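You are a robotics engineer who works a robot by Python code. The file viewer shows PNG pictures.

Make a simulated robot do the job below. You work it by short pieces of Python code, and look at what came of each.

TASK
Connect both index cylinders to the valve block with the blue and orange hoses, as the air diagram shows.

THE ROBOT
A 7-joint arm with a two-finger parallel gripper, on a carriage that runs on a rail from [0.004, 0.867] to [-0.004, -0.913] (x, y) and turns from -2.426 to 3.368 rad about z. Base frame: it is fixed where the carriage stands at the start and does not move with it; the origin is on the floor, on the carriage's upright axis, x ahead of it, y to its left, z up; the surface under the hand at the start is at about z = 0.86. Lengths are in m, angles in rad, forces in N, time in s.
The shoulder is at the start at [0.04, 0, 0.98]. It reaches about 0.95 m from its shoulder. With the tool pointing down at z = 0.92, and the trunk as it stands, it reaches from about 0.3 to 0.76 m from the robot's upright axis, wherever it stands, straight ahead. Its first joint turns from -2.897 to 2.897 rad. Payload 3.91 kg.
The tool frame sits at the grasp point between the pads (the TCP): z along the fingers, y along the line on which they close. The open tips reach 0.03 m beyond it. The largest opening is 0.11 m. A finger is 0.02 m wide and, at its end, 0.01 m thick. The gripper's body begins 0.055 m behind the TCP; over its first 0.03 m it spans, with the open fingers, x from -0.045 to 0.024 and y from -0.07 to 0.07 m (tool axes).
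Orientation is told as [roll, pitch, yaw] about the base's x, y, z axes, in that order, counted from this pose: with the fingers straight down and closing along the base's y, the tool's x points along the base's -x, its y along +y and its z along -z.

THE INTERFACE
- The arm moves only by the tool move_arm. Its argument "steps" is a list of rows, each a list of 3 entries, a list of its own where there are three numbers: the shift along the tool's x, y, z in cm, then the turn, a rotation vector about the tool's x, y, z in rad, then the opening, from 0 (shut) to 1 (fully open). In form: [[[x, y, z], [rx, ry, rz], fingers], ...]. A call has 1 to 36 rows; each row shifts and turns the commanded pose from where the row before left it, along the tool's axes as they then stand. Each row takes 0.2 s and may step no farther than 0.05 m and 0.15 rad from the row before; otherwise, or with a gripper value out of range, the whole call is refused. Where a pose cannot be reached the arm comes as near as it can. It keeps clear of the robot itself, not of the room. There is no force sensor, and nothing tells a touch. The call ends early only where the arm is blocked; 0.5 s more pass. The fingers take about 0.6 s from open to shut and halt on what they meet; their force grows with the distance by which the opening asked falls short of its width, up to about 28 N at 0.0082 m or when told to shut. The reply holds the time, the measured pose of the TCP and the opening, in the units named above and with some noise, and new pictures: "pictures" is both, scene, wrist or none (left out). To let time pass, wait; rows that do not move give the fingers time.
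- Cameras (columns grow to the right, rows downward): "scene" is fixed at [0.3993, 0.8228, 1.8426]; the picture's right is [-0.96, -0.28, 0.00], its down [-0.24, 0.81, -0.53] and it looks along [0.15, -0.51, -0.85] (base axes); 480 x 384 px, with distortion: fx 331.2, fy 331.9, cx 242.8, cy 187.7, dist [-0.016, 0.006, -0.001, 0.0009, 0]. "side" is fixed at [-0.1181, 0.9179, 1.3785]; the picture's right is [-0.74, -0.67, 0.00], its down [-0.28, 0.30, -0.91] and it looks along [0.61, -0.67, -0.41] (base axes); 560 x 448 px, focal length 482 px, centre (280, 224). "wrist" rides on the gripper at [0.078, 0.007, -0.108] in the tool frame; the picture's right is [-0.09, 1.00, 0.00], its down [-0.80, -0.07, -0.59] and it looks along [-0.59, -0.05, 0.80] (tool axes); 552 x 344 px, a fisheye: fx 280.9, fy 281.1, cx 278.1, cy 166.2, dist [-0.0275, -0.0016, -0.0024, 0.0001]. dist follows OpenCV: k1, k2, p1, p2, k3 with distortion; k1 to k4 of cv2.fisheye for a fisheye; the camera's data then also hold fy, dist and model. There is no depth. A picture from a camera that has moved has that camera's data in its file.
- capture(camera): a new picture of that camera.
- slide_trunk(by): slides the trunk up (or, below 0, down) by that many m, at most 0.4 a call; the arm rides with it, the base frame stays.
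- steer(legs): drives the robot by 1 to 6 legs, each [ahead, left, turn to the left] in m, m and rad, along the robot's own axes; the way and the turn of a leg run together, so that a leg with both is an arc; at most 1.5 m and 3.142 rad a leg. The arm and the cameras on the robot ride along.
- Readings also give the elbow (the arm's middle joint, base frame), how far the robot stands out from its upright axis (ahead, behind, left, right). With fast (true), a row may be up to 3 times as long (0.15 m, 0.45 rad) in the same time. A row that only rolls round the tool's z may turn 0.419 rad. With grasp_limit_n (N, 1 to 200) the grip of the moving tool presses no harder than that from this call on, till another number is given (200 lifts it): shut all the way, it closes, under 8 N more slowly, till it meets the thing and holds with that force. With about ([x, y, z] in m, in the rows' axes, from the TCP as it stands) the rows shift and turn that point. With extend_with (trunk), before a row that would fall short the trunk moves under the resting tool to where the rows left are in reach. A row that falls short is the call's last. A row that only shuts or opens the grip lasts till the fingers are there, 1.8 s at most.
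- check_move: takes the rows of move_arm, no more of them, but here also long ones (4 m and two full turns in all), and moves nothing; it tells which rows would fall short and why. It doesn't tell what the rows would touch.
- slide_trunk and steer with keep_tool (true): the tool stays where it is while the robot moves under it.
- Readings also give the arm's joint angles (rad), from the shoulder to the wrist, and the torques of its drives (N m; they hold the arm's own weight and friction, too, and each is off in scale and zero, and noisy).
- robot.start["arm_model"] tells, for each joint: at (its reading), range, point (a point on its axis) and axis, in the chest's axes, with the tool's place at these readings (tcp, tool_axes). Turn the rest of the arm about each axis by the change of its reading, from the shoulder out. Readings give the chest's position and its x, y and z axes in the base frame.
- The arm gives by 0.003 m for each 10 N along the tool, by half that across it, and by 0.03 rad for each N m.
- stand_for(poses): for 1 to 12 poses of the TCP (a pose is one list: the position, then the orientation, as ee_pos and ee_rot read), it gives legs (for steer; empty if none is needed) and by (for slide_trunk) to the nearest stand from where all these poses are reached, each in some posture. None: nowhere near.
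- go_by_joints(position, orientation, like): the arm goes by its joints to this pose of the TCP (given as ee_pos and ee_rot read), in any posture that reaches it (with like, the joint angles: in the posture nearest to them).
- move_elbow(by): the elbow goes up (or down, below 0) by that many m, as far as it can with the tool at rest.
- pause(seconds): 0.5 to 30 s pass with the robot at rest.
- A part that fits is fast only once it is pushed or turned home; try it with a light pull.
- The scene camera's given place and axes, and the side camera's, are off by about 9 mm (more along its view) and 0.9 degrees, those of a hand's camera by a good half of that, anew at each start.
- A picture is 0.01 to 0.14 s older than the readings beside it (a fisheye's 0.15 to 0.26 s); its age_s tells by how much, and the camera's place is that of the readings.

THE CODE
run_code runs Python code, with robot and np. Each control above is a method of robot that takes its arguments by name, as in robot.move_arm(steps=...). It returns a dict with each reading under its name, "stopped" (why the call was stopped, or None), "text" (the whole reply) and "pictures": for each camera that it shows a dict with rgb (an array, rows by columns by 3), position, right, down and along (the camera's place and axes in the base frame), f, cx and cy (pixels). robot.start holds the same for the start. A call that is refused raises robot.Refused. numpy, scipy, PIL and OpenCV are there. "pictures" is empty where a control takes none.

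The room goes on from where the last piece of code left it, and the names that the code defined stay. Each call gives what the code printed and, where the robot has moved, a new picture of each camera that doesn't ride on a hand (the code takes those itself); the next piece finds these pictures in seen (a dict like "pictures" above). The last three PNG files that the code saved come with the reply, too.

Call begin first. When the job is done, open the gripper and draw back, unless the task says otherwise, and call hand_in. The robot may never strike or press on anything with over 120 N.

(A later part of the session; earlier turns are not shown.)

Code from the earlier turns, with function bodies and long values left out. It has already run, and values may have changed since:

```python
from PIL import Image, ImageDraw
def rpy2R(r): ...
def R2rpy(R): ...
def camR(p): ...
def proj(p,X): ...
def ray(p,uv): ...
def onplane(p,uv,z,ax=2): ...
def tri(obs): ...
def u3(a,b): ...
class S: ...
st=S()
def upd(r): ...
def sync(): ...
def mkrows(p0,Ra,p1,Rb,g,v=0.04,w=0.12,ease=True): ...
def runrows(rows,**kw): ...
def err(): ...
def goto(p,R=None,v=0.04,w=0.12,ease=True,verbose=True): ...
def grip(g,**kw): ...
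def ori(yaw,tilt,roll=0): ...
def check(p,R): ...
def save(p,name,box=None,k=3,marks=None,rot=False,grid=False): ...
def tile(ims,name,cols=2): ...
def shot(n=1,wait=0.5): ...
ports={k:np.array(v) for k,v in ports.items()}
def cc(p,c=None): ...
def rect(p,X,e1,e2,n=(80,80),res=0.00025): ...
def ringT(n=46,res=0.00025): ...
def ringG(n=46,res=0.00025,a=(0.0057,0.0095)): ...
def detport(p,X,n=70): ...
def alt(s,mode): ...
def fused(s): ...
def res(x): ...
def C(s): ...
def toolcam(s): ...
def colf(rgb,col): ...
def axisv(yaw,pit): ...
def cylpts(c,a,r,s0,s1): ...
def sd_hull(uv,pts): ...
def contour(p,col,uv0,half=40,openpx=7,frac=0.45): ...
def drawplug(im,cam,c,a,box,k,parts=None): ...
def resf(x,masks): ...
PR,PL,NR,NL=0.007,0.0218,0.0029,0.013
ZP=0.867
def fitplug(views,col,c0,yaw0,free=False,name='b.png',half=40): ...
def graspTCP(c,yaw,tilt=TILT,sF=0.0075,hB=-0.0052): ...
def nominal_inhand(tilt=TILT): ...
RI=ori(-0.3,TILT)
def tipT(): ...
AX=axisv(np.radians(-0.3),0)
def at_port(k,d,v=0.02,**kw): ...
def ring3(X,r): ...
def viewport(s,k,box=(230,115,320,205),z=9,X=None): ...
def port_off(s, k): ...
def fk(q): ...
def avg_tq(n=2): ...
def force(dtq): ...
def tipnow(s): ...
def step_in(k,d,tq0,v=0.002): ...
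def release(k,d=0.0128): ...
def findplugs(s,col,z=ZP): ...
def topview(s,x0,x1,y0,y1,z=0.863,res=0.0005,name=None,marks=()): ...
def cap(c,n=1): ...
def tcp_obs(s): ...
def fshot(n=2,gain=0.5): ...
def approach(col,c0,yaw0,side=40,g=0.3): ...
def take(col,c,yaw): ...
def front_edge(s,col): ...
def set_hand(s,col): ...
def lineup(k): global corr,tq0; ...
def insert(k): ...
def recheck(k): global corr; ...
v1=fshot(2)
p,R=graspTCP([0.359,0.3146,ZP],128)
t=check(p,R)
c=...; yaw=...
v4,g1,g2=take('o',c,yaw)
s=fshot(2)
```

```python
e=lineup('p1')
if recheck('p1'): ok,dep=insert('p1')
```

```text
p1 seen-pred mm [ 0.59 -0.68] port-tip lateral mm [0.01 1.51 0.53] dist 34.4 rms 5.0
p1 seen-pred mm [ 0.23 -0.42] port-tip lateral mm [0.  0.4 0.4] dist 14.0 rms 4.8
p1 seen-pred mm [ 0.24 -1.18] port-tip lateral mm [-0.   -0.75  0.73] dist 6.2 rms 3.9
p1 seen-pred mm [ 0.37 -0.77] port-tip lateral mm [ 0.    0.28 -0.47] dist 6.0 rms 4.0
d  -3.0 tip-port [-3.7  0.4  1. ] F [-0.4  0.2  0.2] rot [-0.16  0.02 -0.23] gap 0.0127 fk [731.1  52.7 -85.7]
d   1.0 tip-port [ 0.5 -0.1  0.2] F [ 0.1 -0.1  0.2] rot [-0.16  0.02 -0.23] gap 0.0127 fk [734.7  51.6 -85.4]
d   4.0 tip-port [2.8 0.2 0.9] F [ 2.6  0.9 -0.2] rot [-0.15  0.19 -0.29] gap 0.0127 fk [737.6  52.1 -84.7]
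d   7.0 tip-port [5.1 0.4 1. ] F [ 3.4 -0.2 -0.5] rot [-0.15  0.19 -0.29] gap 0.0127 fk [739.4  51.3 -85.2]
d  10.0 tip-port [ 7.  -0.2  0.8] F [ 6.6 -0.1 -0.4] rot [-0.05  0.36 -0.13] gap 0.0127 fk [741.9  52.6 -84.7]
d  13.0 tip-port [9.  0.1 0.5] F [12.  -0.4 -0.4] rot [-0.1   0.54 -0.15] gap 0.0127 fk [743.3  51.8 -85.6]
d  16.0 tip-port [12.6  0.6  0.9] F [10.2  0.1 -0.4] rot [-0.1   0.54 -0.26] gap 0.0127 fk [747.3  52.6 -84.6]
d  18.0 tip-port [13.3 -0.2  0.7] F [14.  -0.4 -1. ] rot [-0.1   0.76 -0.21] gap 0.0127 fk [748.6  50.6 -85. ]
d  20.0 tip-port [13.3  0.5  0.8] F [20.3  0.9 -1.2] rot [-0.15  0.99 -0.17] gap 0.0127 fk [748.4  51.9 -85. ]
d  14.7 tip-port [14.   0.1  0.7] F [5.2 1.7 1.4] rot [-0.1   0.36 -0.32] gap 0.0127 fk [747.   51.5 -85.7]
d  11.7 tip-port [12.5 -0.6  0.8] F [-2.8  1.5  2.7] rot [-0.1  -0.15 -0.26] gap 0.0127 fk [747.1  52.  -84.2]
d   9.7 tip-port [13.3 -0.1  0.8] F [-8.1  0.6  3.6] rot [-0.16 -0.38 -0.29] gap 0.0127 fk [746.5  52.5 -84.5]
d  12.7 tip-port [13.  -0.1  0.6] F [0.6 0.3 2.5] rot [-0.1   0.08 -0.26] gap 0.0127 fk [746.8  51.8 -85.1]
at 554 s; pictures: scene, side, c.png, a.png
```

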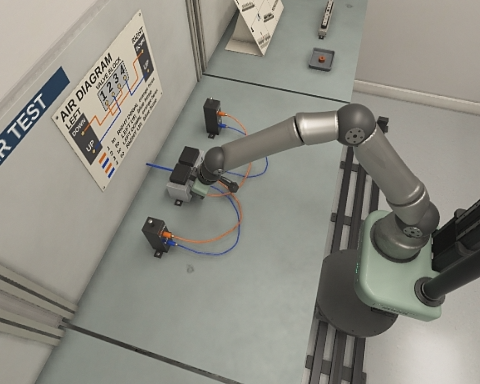

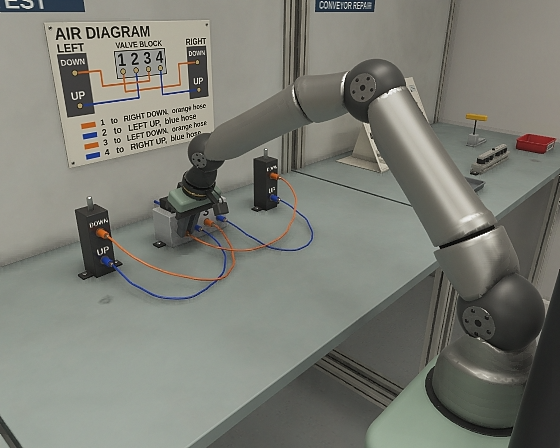

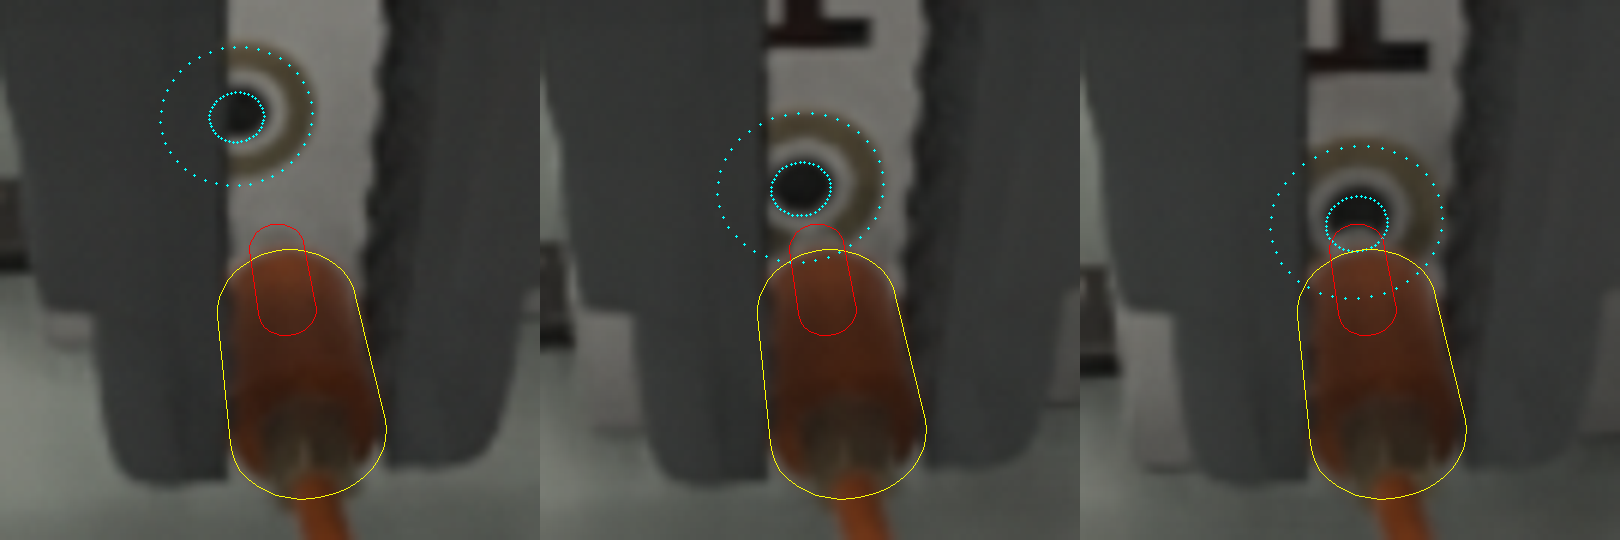

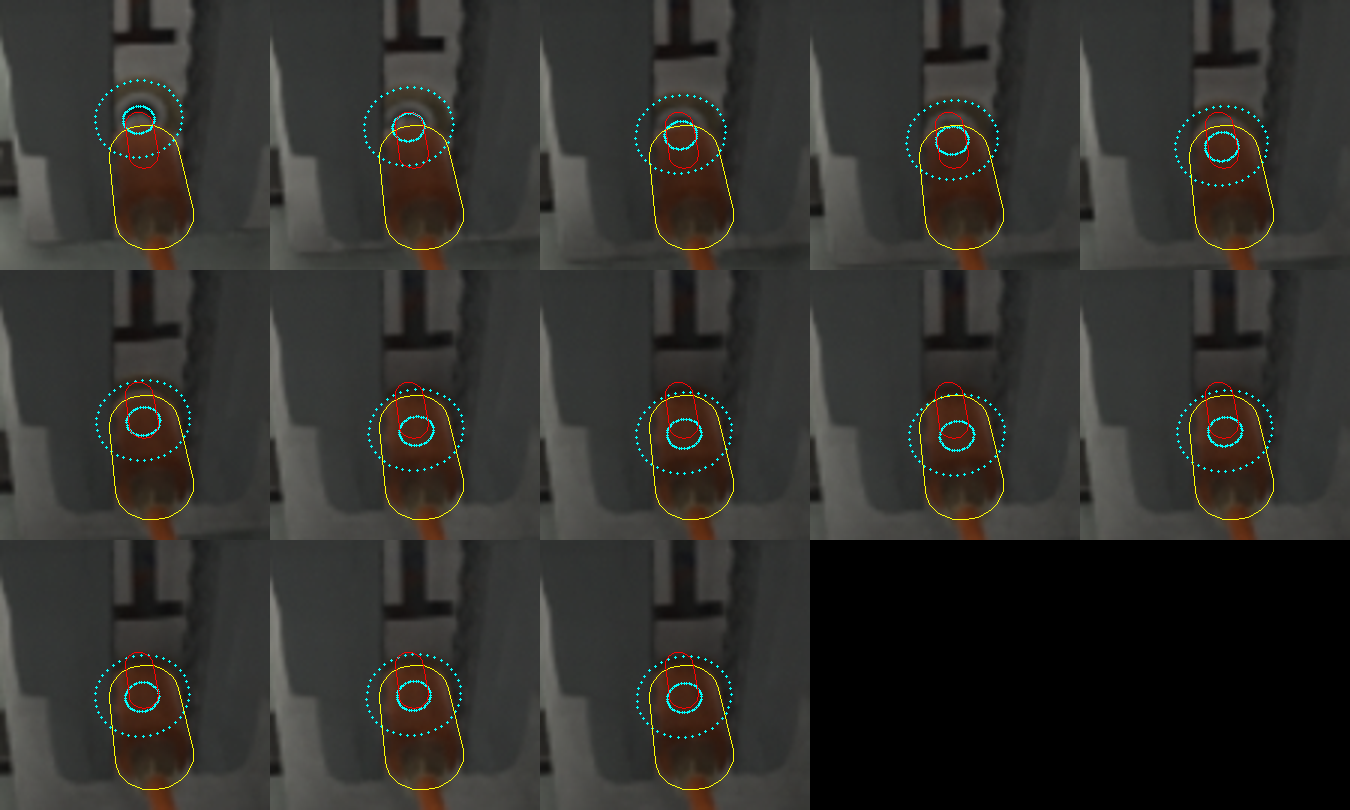

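```python
release('p1',0.0127)
goto([0.65,0.28,1.0],ori(0,25),verbose=False); grip(1.0)
goto([0.675,0.254,0.985],ori(0,10),verbose=False); a=fshot(3)
goto([0.64,0.38,1.04],ori(30,20),verbose=False); goto([0.64,0.42,1.02],ori(40,25),verbose=False); b=fshot(3)
goto([0.62,0.25,1.05],ori(0,20),verbose=False); goto([0.64,0.09,1.02],ori(-40,25),verbose=False); c_=fshot(3)
ims=[]
for k,s in [('p1',a),('p2',a),('p3',a),('p4',a),('LU',b),('LD',b),('RU',c_),('RD',c_)]:
    cm=C(s); X=ports[k]-AX*PL/2; uv=proj(cm,X)[0].round().astype(int); box=(uv[0]-25,uv[1]-25,uv[0]+25,uv[1]+25)
    im=drawplug(save(s,None,box,8),cm,X,AX,box,8,parts=[(PR,-PL/2,PL/2)]).rotate(180); ImageDraw.Draw(im).text((5,5),k,fill=(255,255,0)); ims.append(im)
tile(ims,'a.png',4)
goto([0.56,0.25,1.08],ori(0,20),verbose=False); s=fshot(3); save(s,'b.png',k=3,rot=True)
```

```text
at [0.69   0.3111 0.9683] rpy [ -0.1 -24.9  -0.5] err mm [0.7 0.2 1.3] deg [-0.1   0.08 -0.26] gap 0.0248
at 572 s; pictures: scene, side, a.png, b.png
```

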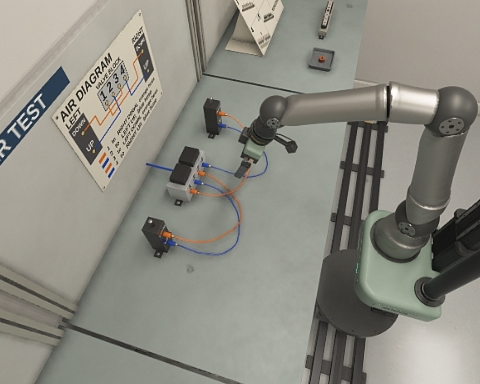

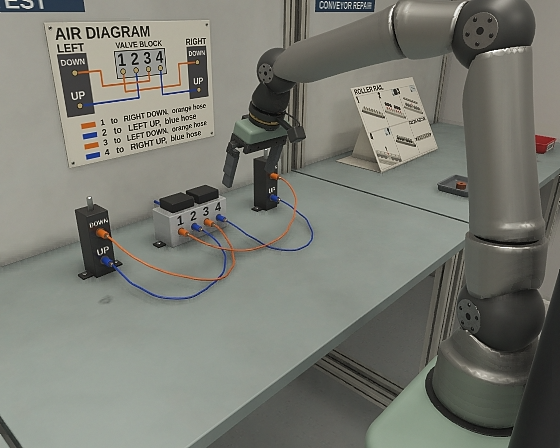

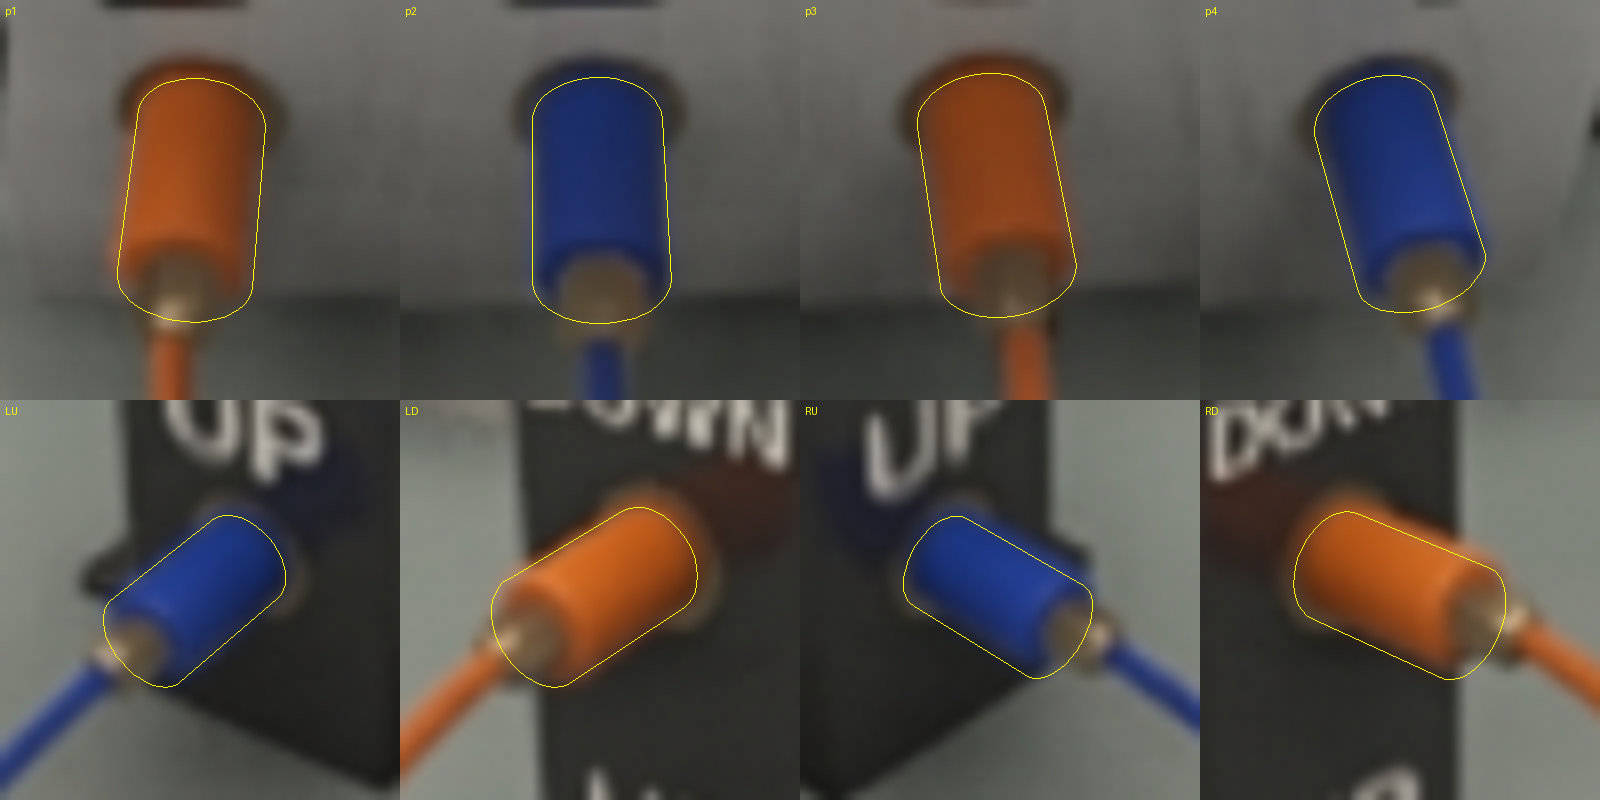

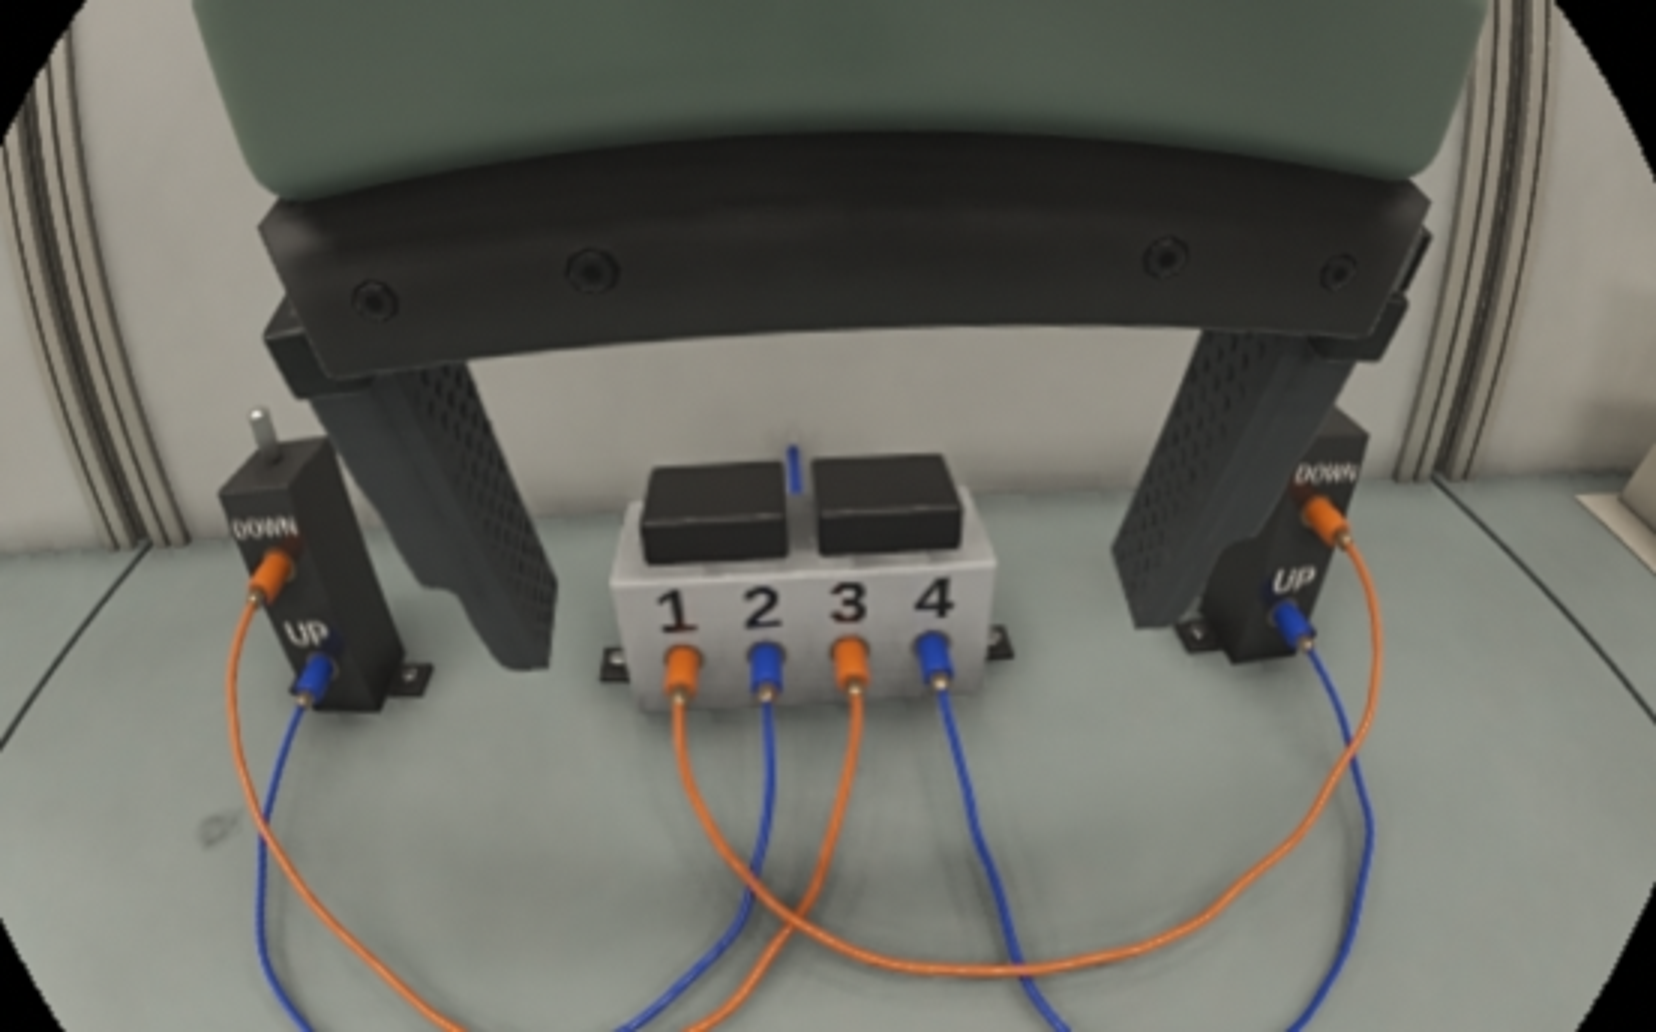

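```python
goto([0.47,0.25,1.16],ori(0,0)); upd(robot.pause(seconds=3))
save(cap('side',3),'a.png',(30,10,350,320),4)
```

```text
at [0.4694 0.2505 1.1593] rpy [-0.4 -0.3 -0.3] err mm [-0.6  0.5 -0.7] deg [-0.4  -0.34 -0.29] gap 0.1096
at 576 s; pictures: scene, side, a.png
```

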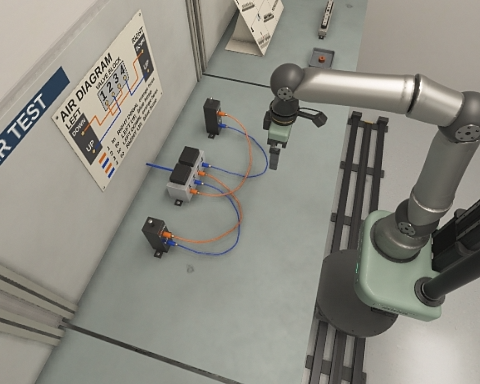

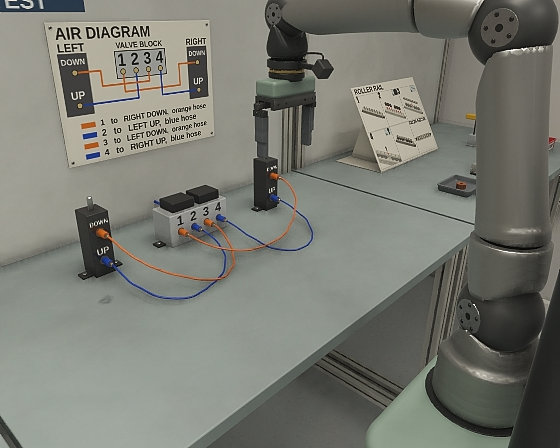

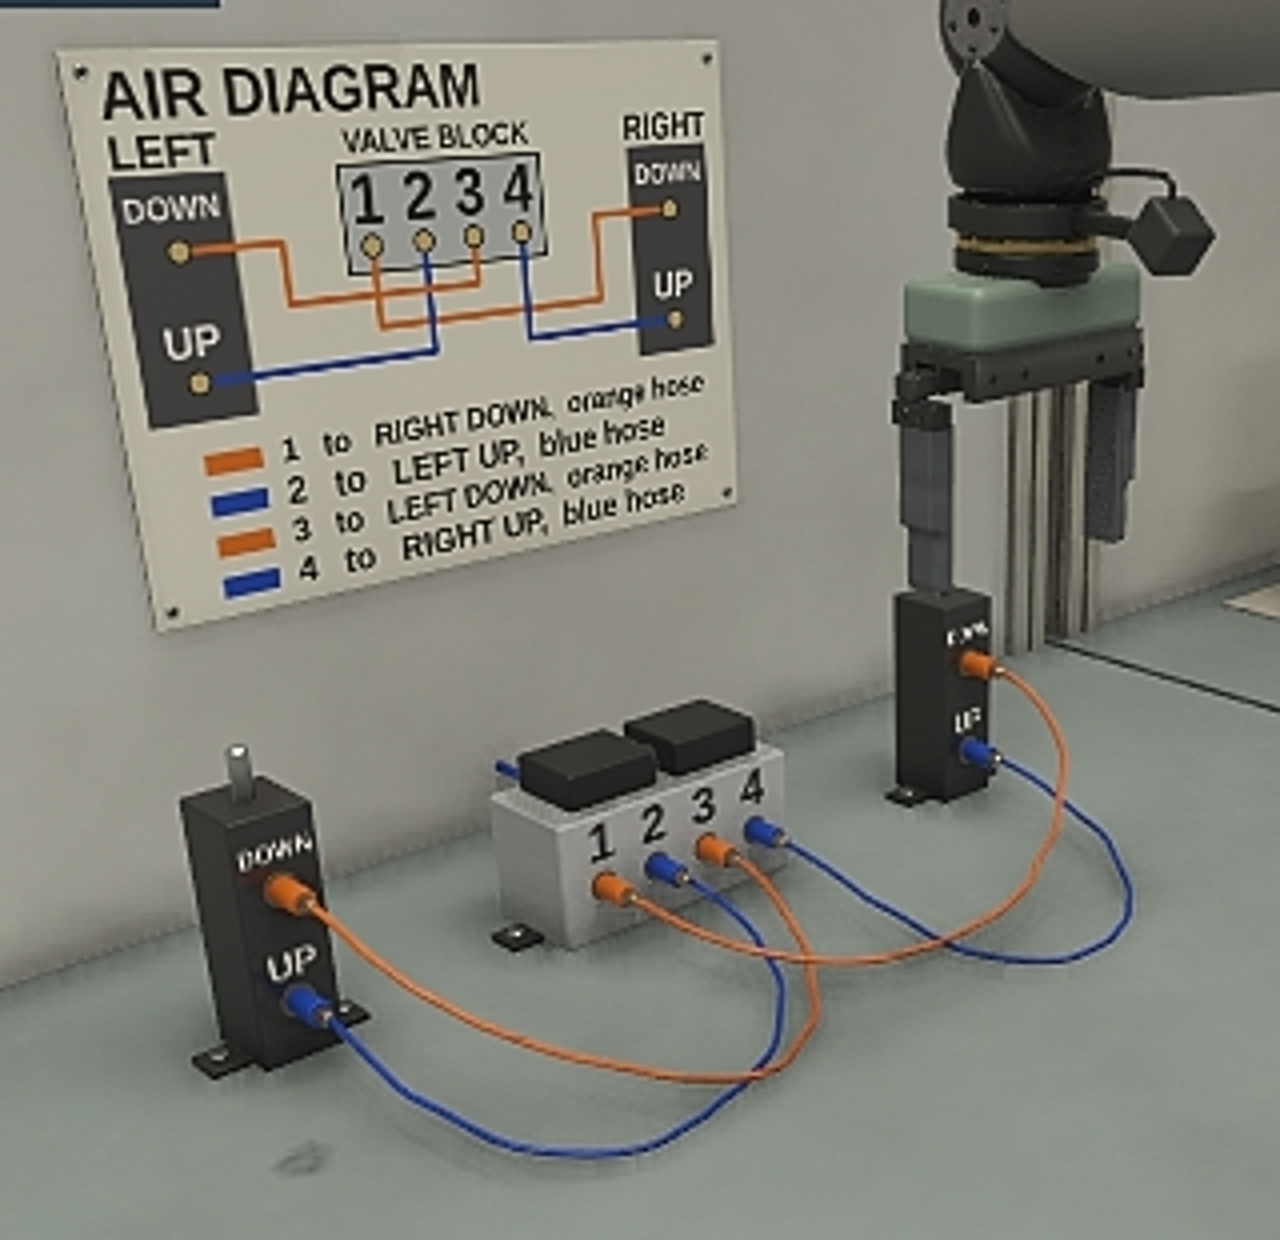

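Request:
hand_in()

```text
Handed in.
```

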